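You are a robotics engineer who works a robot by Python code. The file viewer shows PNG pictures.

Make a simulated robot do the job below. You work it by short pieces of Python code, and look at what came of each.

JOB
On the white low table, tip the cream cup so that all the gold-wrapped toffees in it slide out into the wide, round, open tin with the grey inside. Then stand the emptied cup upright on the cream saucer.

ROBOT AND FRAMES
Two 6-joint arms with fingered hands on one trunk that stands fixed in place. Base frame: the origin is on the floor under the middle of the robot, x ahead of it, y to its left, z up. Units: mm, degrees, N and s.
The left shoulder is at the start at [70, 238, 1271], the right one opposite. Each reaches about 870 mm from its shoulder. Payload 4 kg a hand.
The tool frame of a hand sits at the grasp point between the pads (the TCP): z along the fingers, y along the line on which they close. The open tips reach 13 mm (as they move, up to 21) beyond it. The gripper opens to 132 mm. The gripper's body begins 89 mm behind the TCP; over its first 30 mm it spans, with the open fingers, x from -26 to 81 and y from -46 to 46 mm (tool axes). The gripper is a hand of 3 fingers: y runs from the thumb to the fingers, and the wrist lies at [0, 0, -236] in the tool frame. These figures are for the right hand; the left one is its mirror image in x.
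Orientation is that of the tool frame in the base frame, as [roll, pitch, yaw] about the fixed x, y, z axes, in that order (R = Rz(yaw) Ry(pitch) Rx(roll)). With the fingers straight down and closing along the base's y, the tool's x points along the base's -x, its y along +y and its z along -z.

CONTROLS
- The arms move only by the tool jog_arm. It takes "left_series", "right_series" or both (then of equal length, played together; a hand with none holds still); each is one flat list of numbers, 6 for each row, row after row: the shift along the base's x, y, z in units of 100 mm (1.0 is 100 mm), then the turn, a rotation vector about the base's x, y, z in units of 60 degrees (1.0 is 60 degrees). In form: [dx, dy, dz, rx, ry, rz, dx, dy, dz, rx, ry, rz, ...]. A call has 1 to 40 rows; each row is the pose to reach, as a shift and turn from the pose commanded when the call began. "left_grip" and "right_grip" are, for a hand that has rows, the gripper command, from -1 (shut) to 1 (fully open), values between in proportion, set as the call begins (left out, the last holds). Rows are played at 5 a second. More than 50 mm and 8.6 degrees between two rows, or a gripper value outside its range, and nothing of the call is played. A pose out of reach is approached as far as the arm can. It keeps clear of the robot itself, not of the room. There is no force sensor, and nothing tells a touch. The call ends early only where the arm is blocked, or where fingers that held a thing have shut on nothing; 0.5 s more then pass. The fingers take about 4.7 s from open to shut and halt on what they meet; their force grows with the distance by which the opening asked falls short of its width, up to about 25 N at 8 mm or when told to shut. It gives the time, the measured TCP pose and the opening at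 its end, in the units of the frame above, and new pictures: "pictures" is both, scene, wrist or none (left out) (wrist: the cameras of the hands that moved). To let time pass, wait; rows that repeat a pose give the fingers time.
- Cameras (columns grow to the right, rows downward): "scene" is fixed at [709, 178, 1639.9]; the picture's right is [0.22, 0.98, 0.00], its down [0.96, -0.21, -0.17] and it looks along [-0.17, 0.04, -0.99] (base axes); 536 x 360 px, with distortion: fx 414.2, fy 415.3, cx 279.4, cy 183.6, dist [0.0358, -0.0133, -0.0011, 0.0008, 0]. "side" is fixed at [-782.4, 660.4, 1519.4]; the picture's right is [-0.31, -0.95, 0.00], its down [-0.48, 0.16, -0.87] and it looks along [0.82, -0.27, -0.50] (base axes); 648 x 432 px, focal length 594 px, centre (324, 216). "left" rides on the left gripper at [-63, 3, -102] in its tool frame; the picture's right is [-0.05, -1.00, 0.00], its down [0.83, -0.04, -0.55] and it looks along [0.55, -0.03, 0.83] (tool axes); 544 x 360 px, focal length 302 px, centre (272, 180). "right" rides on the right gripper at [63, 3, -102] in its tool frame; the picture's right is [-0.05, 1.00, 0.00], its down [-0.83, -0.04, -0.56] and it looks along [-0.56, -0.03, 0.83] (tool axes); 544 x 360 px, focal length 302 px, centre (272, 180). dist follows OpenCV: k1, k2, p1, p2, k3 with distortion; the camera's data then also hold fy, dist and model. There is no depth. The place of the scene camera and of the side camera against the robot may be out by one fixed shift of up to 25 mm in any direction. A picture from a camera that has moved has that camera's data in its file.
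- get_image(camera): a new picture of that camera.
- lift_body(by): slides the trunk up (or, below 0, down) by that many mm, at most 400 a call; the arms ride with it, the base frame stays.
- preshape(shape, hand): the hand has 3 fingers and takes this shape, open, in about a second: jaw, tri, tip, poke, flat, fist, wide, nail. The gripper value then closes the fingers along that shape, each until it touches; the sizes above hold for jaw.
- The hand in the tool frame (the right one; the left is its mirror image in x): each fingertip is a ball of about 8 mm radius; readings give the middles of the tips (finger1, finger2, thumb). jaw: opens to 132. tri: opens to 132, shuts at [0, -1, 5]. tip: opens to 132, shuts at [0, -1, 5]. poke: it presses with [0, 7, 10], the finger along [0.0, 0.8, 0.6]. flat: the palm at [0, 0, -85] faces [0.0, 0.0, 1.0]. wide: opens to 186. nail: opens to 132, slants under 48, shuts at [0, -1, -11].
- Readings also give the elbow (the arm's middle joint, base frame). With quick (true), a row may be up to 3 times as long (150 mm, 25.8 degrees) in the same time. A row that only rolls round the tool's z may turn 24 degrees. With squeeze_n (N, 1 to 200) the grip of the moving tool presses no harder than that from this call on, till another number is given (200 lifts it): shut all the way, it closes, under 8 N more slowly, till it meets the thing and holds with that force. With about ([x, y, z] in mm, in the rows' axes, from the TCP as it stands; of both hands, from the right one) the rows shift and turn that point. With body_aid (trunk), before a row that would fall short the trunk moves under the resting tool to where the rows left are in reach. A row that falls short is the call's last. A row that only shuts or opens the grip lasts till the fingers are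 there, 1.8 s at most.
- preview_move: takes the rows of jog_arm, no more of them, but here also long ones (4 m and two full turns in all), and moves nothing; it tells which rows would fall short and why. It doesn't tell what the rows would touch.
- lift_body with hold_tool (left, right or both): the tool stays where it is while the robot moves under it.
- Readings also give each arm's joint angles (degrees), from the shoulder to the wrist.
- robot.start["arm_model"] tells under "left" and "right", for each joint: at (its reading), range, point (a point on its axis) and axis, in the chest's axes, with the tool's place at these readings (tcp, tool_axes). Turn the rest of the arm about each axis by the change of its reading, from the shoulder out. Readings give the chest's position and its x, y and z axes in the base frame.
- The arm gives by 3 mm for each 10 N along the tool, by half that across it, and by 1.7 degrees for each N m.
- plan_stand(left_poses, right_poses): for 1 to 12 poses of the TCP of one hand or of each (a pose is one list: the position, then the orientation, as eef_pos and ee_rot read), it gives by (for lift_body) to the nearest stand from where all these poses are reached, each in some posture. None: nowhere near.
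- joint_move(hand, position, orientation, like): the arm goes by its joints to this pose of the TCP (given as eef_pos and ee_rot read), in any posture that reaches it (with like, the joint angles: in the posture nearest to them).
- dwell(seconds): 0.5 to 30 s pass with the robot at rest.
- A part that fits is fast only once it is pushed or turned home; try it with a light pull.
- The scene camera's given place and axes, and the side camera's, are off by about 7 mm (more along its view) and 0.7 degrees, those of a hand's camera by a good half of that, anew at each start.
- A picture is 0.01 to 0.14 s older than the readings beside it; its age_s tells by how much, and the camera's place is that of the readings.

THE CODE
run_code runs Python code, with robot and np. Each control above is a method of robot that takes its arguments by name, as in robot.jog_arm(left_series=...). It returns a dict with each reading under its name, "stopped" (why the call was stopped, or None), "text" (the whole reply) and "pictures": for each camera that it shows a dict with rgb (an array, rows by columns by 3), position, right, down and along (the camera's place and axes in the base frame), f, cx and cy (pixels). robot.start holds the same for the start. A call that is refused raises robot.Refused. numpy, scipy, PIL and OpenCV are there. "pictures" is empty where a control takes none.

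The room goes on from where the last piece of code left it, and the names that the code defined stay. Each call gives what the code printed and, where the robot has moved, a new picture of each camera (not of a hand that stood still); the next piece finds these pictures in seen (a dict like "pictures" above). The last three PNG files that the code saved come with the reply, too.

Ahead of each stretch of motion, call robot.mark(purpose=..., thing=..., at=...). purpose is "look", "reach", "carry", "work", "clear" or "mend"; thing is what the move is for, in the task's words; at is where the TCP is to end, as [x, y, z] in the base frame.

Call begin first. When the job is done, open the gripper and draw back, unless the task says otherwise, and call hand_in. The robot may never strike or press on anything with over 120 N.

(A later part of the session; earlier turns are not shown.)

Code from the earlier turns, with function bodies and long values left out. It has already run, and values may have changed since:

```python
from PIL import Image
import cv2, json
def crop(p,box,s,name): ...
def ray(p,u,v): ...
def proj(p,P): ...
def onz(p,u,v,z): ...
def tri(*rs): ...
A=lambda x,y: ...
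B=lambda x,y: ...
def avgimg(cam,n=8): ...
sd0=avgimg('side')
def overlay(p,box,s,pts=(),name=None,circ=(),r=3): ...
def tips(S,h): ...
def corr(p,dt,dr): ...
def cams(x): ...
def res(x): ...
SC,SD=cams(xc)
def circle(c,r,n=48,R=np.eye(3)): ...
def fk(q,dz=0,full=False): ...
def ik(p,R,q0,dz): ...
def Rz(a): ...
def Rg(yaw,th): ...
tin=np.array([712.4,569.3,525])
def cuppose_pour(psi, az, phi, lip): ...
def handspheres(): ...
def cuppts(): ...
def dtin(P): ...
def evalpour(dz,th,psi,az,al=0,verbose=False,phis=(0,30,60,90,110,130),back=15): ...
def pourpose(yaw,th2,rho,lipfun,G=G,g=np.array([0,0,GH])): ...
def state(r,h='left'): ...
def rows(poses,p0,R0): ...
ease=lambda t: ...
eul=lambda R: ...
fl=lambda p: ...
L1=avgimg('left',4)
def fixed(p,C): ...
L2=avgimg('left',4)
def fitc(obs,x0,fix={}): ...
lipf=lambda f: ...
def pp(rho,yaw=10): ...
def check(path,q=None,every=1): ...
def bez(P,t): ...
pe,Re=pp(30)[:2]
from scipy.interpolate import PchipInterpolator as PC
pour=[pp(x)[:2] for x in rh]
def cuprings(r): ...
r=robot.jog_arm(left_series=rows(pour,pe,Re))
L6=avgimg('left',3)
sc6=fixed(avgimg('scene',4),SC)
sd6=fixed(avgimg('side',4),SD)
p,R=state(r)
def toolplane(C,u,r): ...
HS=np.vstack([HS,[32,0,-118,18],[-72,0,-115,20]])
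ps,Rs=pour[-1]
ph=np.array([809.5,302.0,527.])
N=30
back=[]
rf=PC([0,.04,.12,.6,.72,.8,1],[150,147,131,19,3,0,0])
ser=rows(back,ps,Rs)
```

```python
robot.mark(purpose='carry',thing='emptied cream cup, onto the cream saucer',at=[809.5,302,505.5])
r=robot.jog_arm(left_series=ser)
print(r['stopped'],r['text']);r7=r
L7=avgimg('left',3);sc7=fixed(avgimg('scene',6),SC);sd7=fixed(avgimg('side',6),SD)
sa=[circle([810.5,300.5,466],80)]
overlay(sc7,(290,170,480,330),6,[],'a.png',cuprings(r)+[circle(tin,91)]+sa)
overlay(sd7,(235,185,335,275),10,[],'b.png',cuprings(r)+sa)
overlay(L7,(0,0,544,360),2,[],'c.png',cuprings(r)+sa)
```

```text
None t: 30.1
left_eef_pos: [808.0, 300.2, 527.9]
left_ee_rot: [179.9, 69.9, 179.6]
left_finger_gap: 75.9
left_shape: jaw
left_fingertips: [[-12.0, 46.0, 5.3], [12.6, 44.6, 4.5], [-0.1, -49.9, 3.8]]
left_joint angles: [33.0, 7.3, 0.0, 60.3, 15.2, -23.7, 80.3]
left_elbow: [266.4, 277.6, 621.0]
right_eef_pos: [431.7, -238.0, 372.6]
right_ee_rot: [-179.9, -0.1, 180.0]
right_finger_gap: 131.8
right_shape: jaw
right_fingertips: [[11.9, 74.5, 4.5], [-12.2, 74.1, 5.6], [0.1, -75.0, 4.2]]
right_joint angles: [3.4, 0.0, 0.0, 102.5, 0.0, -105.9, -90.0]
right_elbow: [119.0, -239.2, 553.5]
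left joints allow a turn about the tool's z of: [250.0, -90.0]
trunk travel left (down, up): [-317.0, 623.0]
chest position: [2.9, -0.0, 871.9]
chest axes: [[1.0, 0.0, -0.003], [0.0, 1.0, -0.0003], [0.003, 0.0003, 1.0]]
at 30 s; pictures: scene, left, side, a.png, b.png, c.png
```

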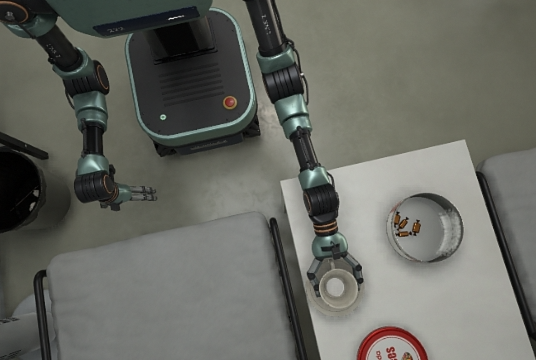

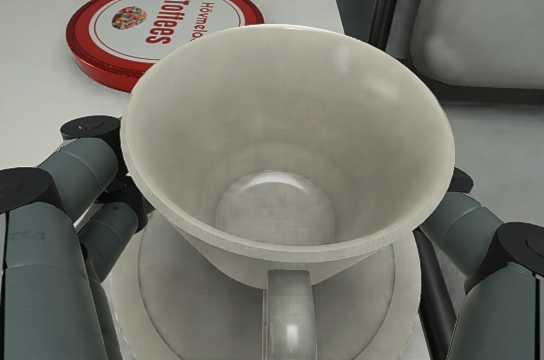

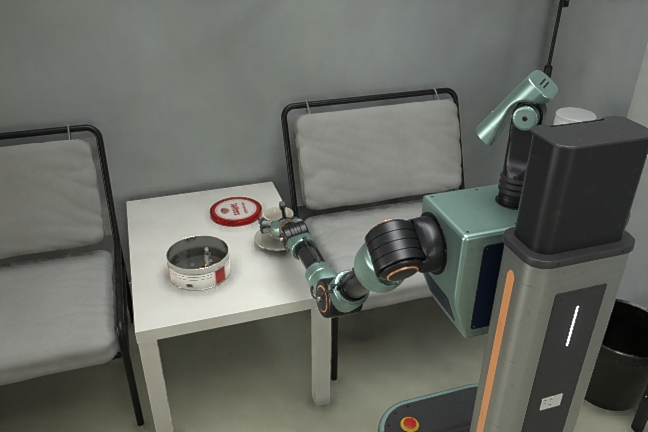

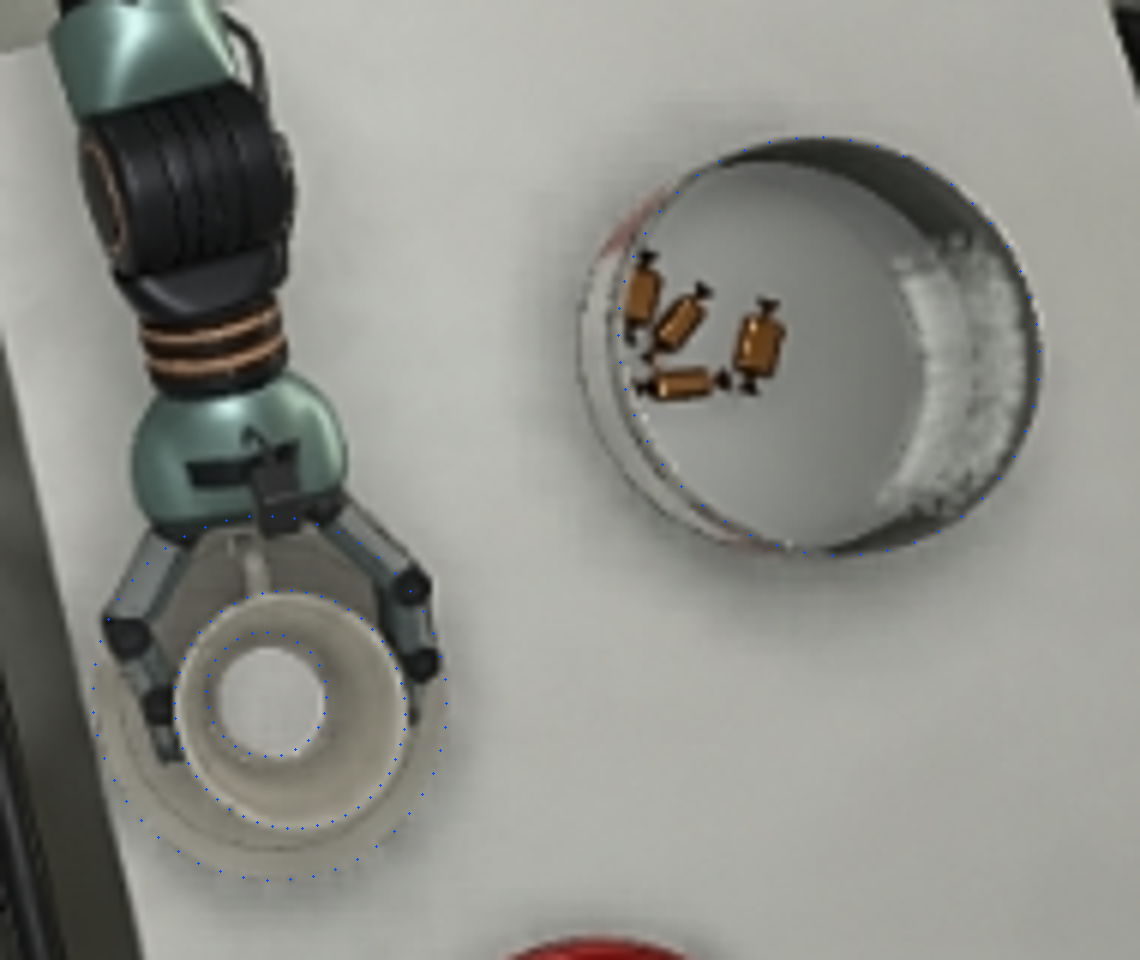

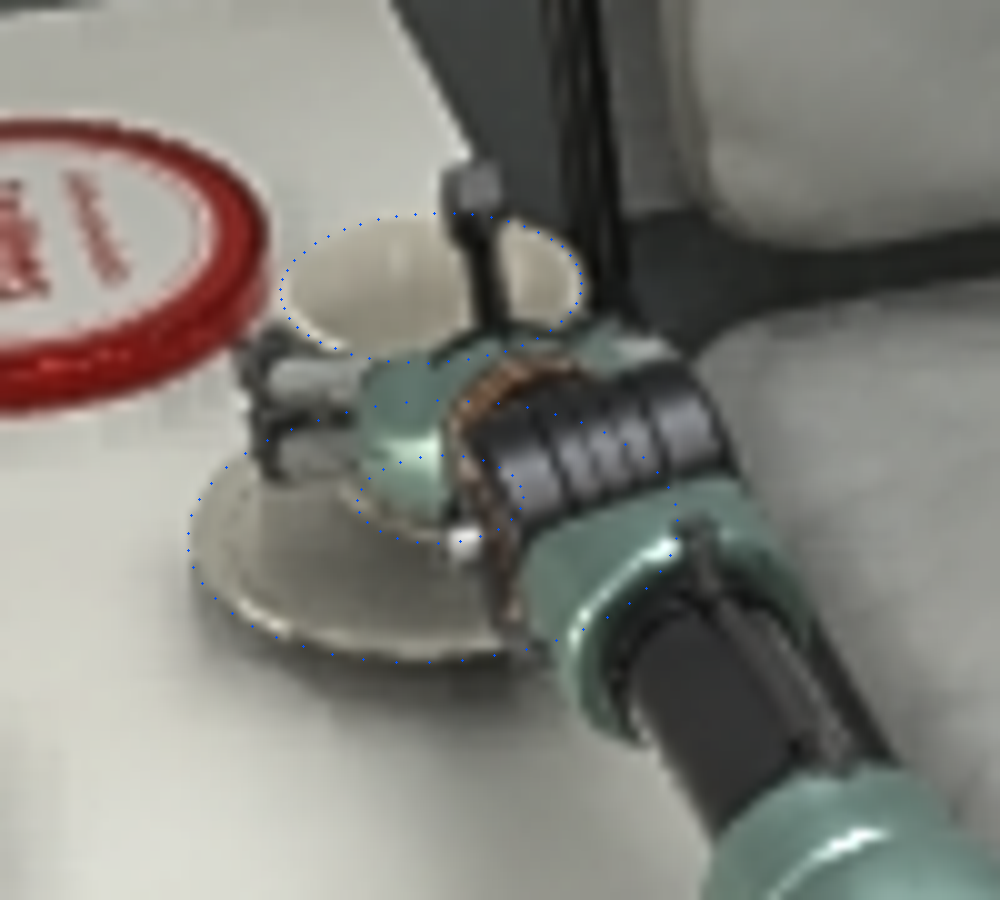

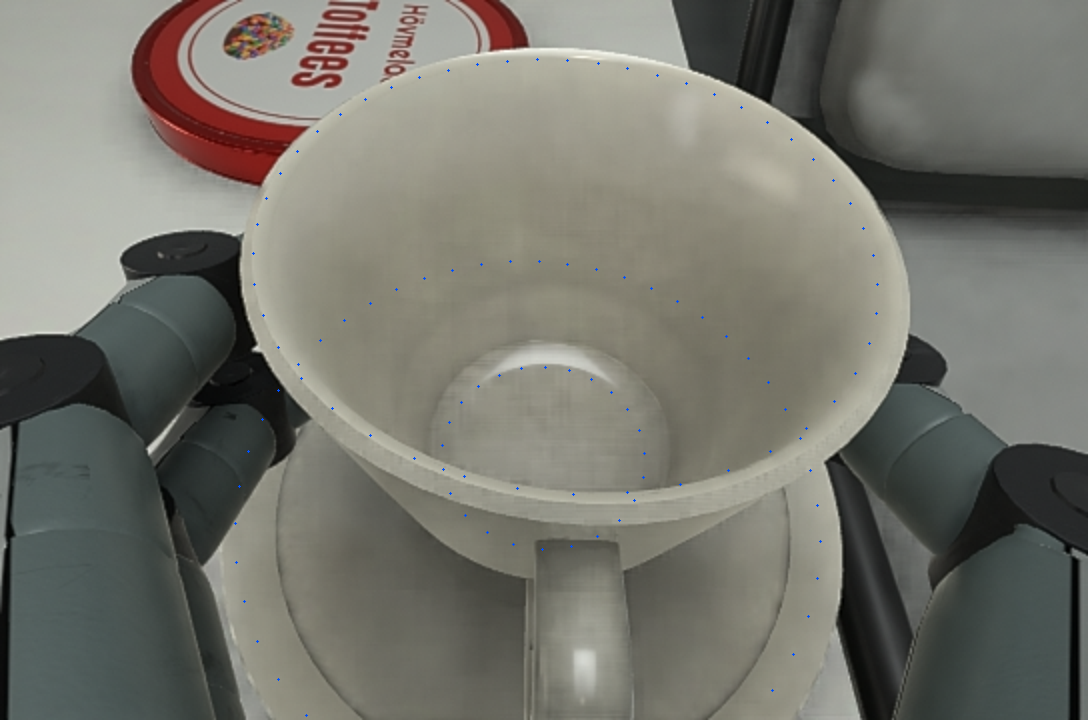

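```python
p0,R0=state(r);pt=p0+[1.5,2.2,-23.3];N=6
robot.mark(purpose='carry',thing='emptied cream cup, onto the cream saucer',at=fl(pt))
path=[(p0+(pt-p0)*[ease(min(1,s*1.6)),ease(min(1,s*1.6)),1-(1-ease(s))**1.3],R0) for s in np.arange(1,N+1)/N]
r=robot.jog_arm(left_series=rows(path,p0,R0))
print(r['stopped'],r['text']);r8=r
L8=avgimg('left',3);sc8=fixed(avgimg('scene',6),SC);sd8=fixed(avgimg('side',6),SD)
overlay(sc8,(290,230,385,330),10,[],'a.png',cuprings(r)+sa)
overlay(sd8,(235,185,335,275),10,[],'b.png',cuprings(r)+sa)
a=cv2.cvtColor(L7['rgb'],cv2.COLOR_RGB2GRAY);b=cv2.cvtColor(L8['rgb'],cv2.COLOR_RGB2GRAY)
Image.fromarray(np.dstack([a,b,b])).resize((1088,720),Image.BICUBIC).save('c.png')
```

```text
rows 6 max step [6.4 0. ]
None t: 31.6
left_eef_pos: [810.0, 302.2, 505.8]
left_ee_rot: [179.8, 70.2, 179.6]
left_finger_gap: 75.9
left_shape: jaw
left_fingertips: [[-12.0, 46.0, 5.3], [12.6, 44.6, 4.5], [-0.1, -49.9, 3.8]]
left_joint angles: [34.1, 7.2, 0.0, 54.4, 18.9, -19.0, 76.1]
left_elbow: [270.0, 278.1, 623.4]
right_eef_pos: [431.6, -238.0, 372.8]
right_ee_rot: [-179.9, -0.1, 180.0]
right_finger_gap: 131.8
right_shape: jaw
right_fingertips: [[11.9, 74.5, 4.5], [-12.2, 74.1, 5.6], [0.1, -75.0, 4.2]]
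right_joint angles: [3.4, 0.0, 0.0, 102.5, 0.0, -105.9, -90.0]
right_elbow: [119.0, -239.2, 553.5]
left joints allow a turn about the tool's z of: [250.0, -90.0]
trunk travel left (down, up): [-317.0, 623.0]
chest position: [2.6, -0.1, 872.0]
chest axes: [[1.0, 0.0, -0.0026], [0.0, 1.0, -0.0002], [0.0026, 0.0002, 1.0]]
at 32 s; pictures: scene, left, side, a.png, b.png, c.png
```

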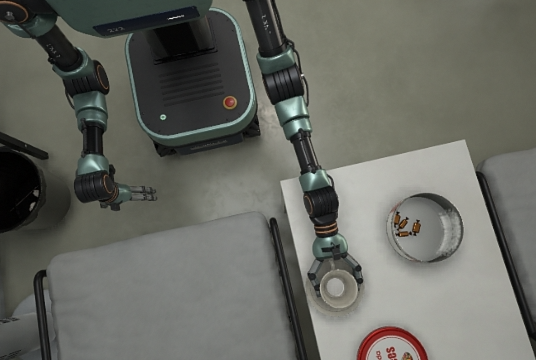

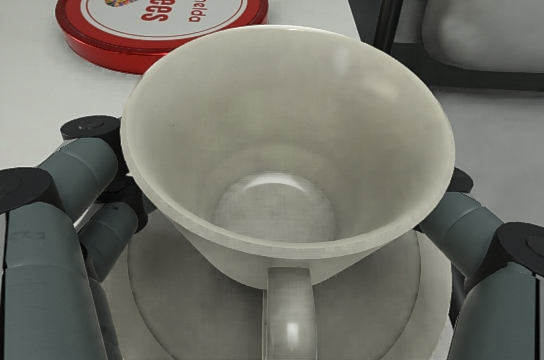

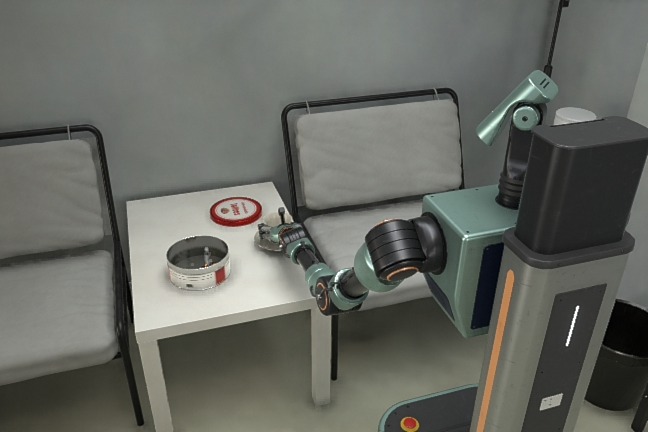

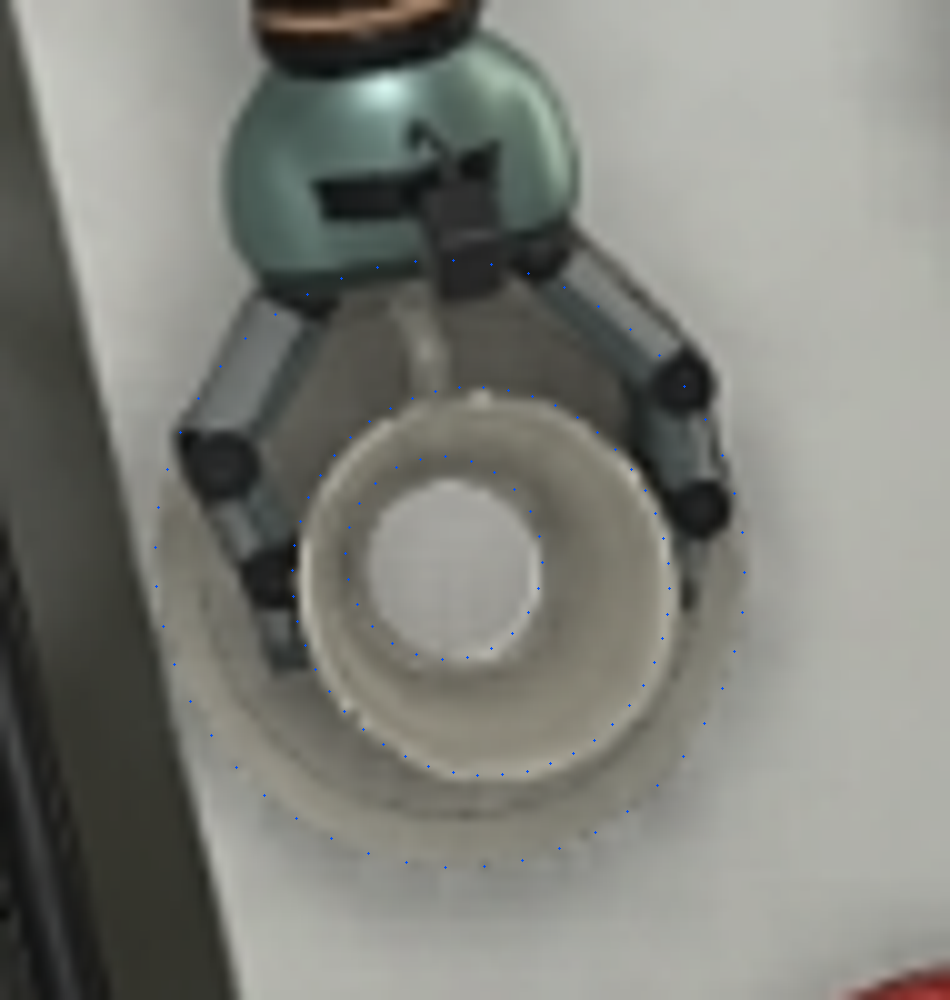

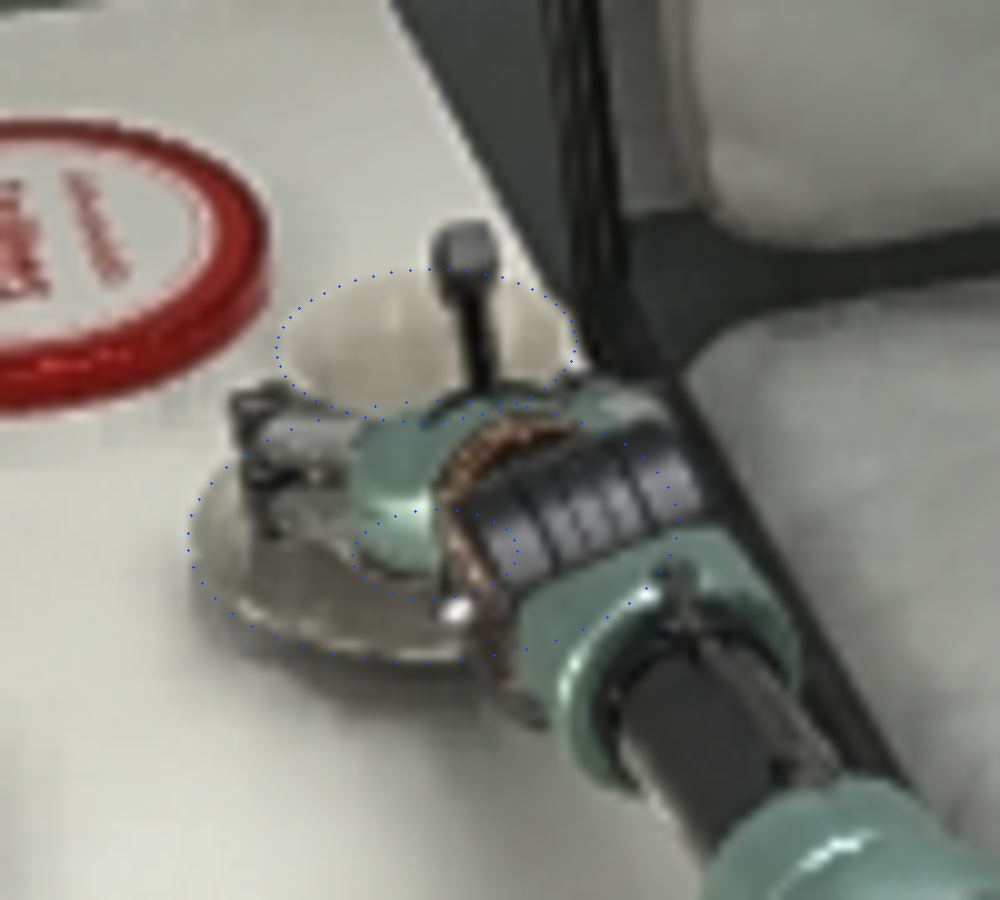

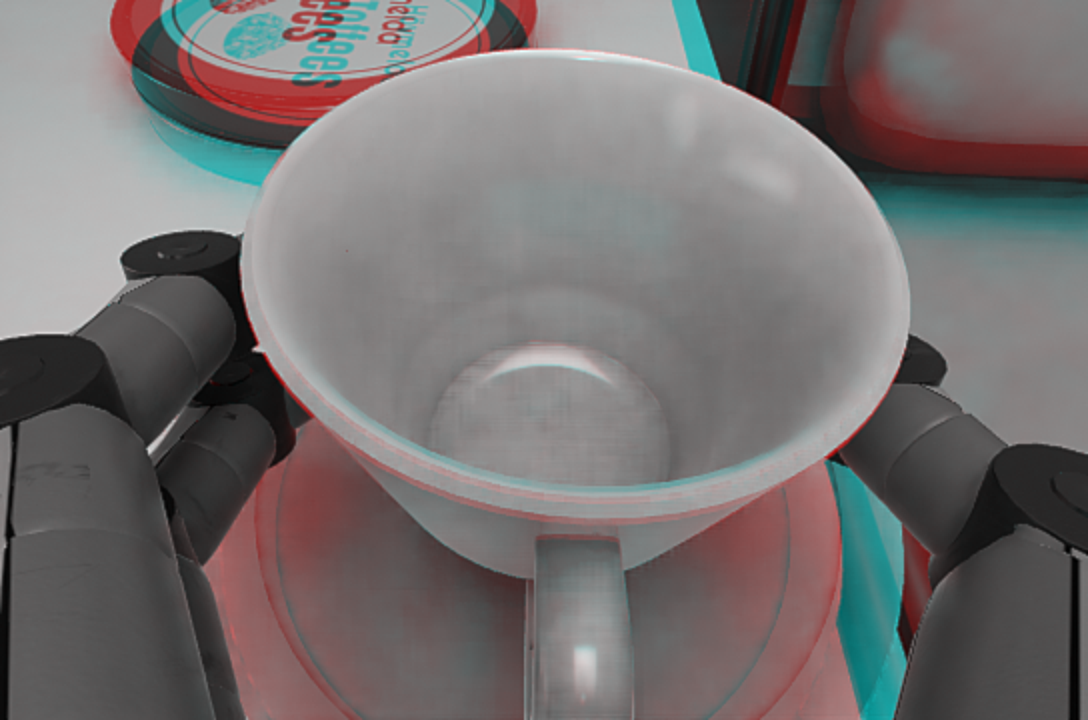

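```python
p0,R0=state(r);pf=p0+[-165,0,125]
robot.mark(purpose='clear',thing='cream cup',at=fl(pf))
r=robot.jog_arm(left_series=[0]*6,left_grip=0.8)
print(r['stopped'],r['left_finger_gap'],r['left_fingertips'])
if r['left_finger_gap']>108:
    N=11;path=[(bez([p0,p0+[-95,0,35],pf],ease(s)),R0) for s in np.arange(1,N+1)/N]
    r=robot.jog_arm(left_series=rows(path,p0,R0),left_grip=1)
    print(r['stopped'],r['text'])
sc9=fixed(avgimg('scene',6),SC);sd9=fixed(avgimg('side',6),SD);L9=avgimg('left',3)
overlay(sc9,(270,130,536,360),4,[],'a.png',[circle(tin,91),circle([810.5,300.5,535],48)]+sa)
overlay(sd9,(150,170,340,310),6,[],'b.png',[circle(tin,91),circle([810.5,300.5,535],48)]+sa)
crop(L9,(0,0,544,360),2,'c.png')
```

```text
None 120.0 [[-12.1, 67.0, 5.0], [12.1, 67.9, 6.2], [0.3, -68.2, 3.6]]
rows 11 max step [28.1  0. ]
None t: 36.3
left_eef_pos: [644.4, 303.7, 629.6]
left_ee_rot: [179.8, 70.1, 179.6]
left_finger_gap: 131.9
left_shape: jaw
left_fingertips: [[-11.8, 73.6, 4.7], [12.5, 74.5, 6.1], [-0.6, -74.9, 3.7]]
left_joint angles: [7.3, 18.2, 0.0, 115.1, 10.8, -51.6, 99.4]
left_elbow: [140.9, 339.4, 573.4]
right_eef_pos: [431.6, -238.0, 372.8]
right_ee_rot: [-179.9, -0.1, 180.0]
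right_finger_gap: 131.8
right_shape: jaw
right_fingertips: [[11.9, 74.5, 4.5], [-12.2, 74.1, 5.6], [0.1, -75.0, 4.2]]
right_joint angles: [3.5, 0.0, 0.0, 102.4, 0.0, -105.8, -90.0]
right_elbow: [119.0, -239.2, 553.5]
left joints allow a turn about the tool's z of: [270.0, -70.0]
trunk travel left (down, up): [-317.0, 623.0]
chest position: [1.8, 1.1, 871.7]
chest axes: [[1.0, 0.0, -0.0019], [0.0, 1.0, -0.0004], [0.0019, 0.0004, 1.0]]
at 36 s; pictures: scene, left, side, a.png, b.png, c.png
```

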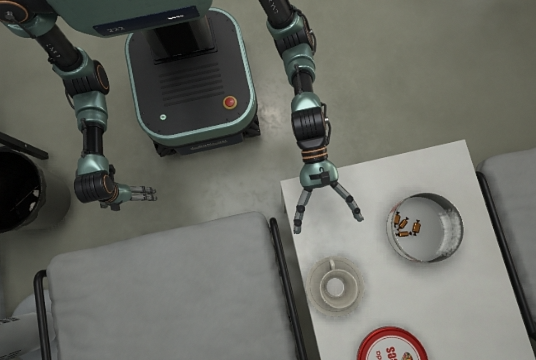

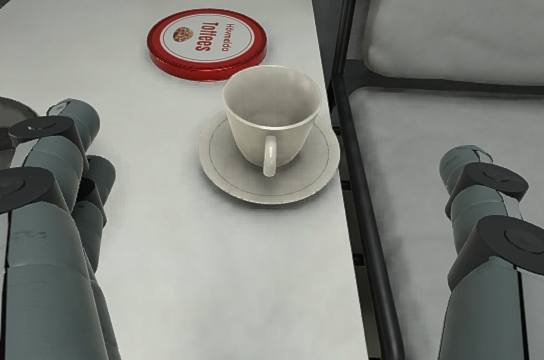

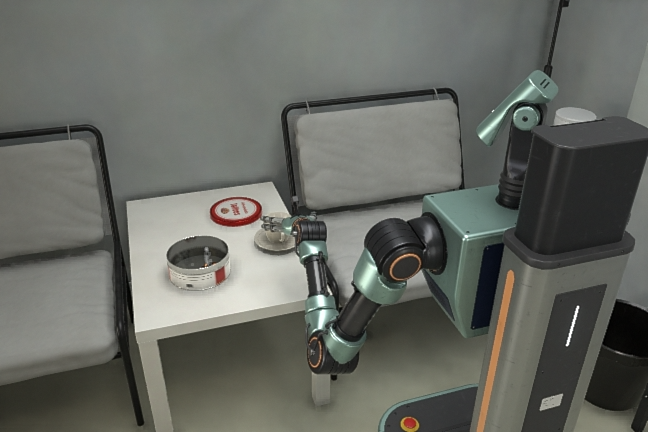

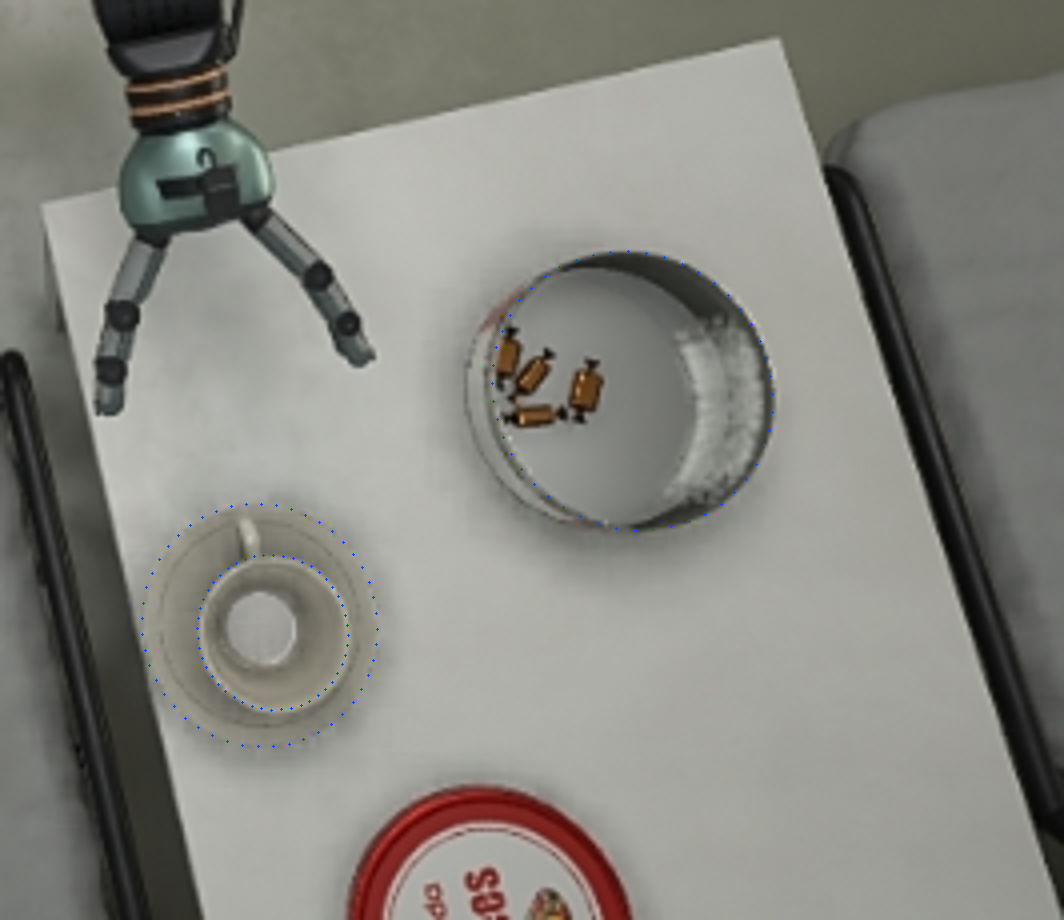

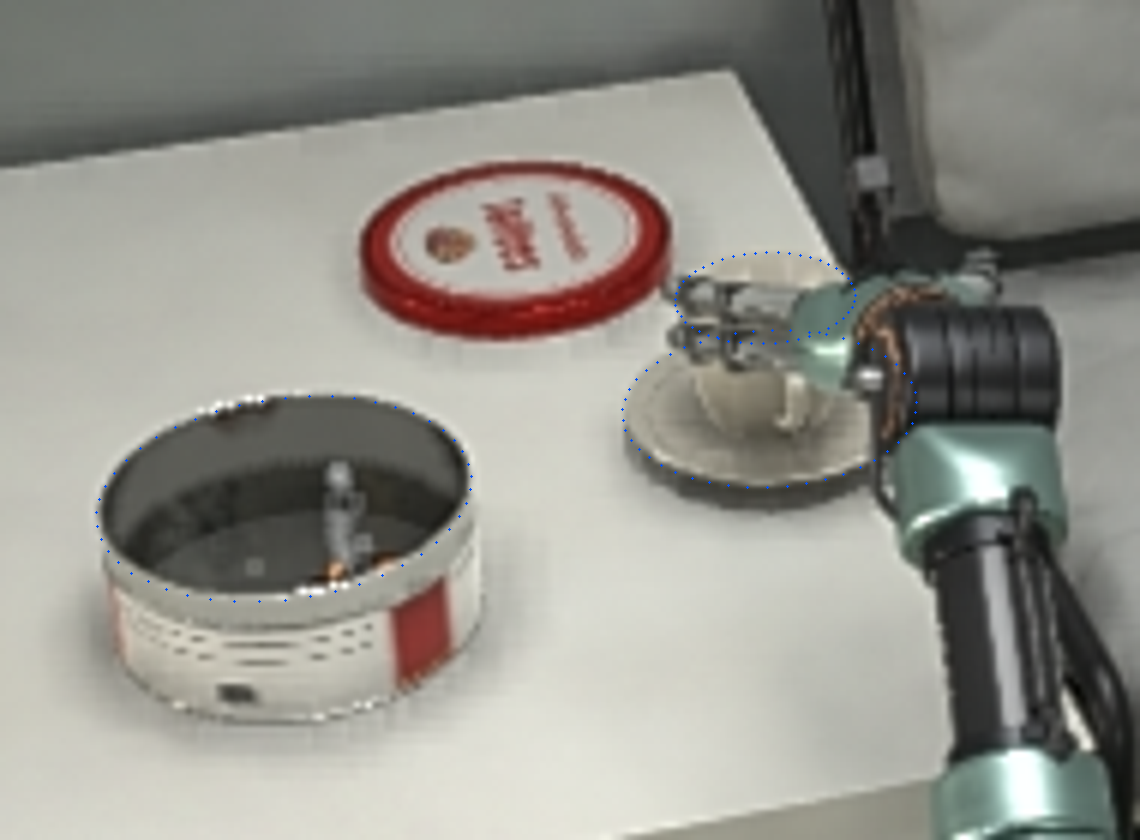

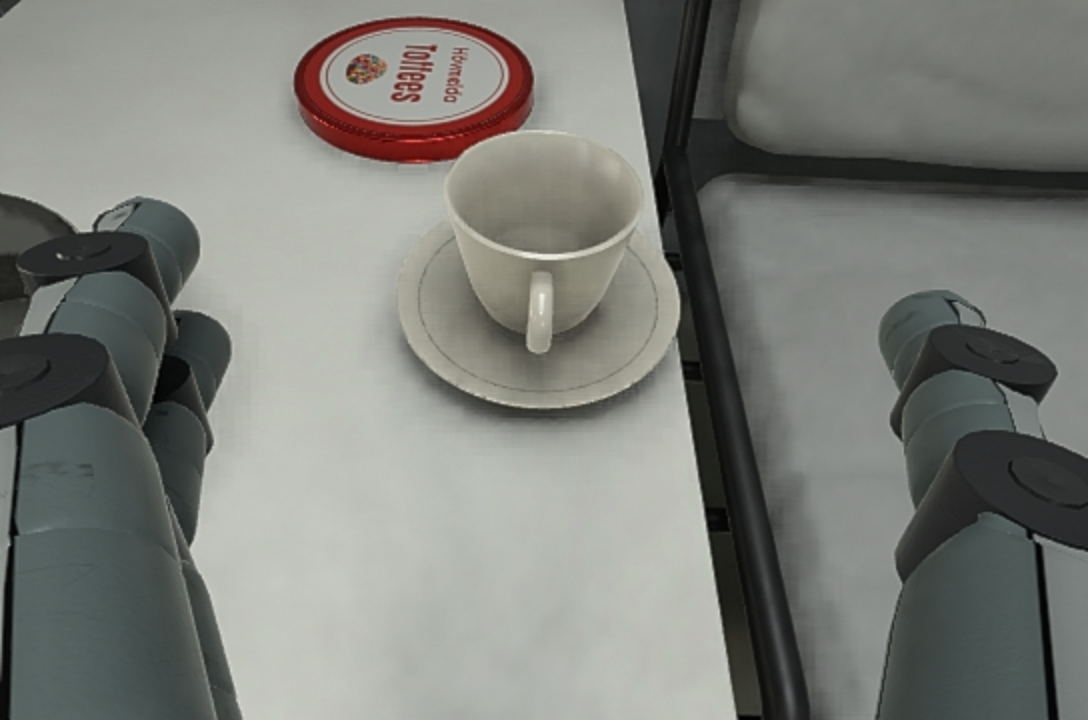

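Request:
hand_in()

```text
Handed in.
```

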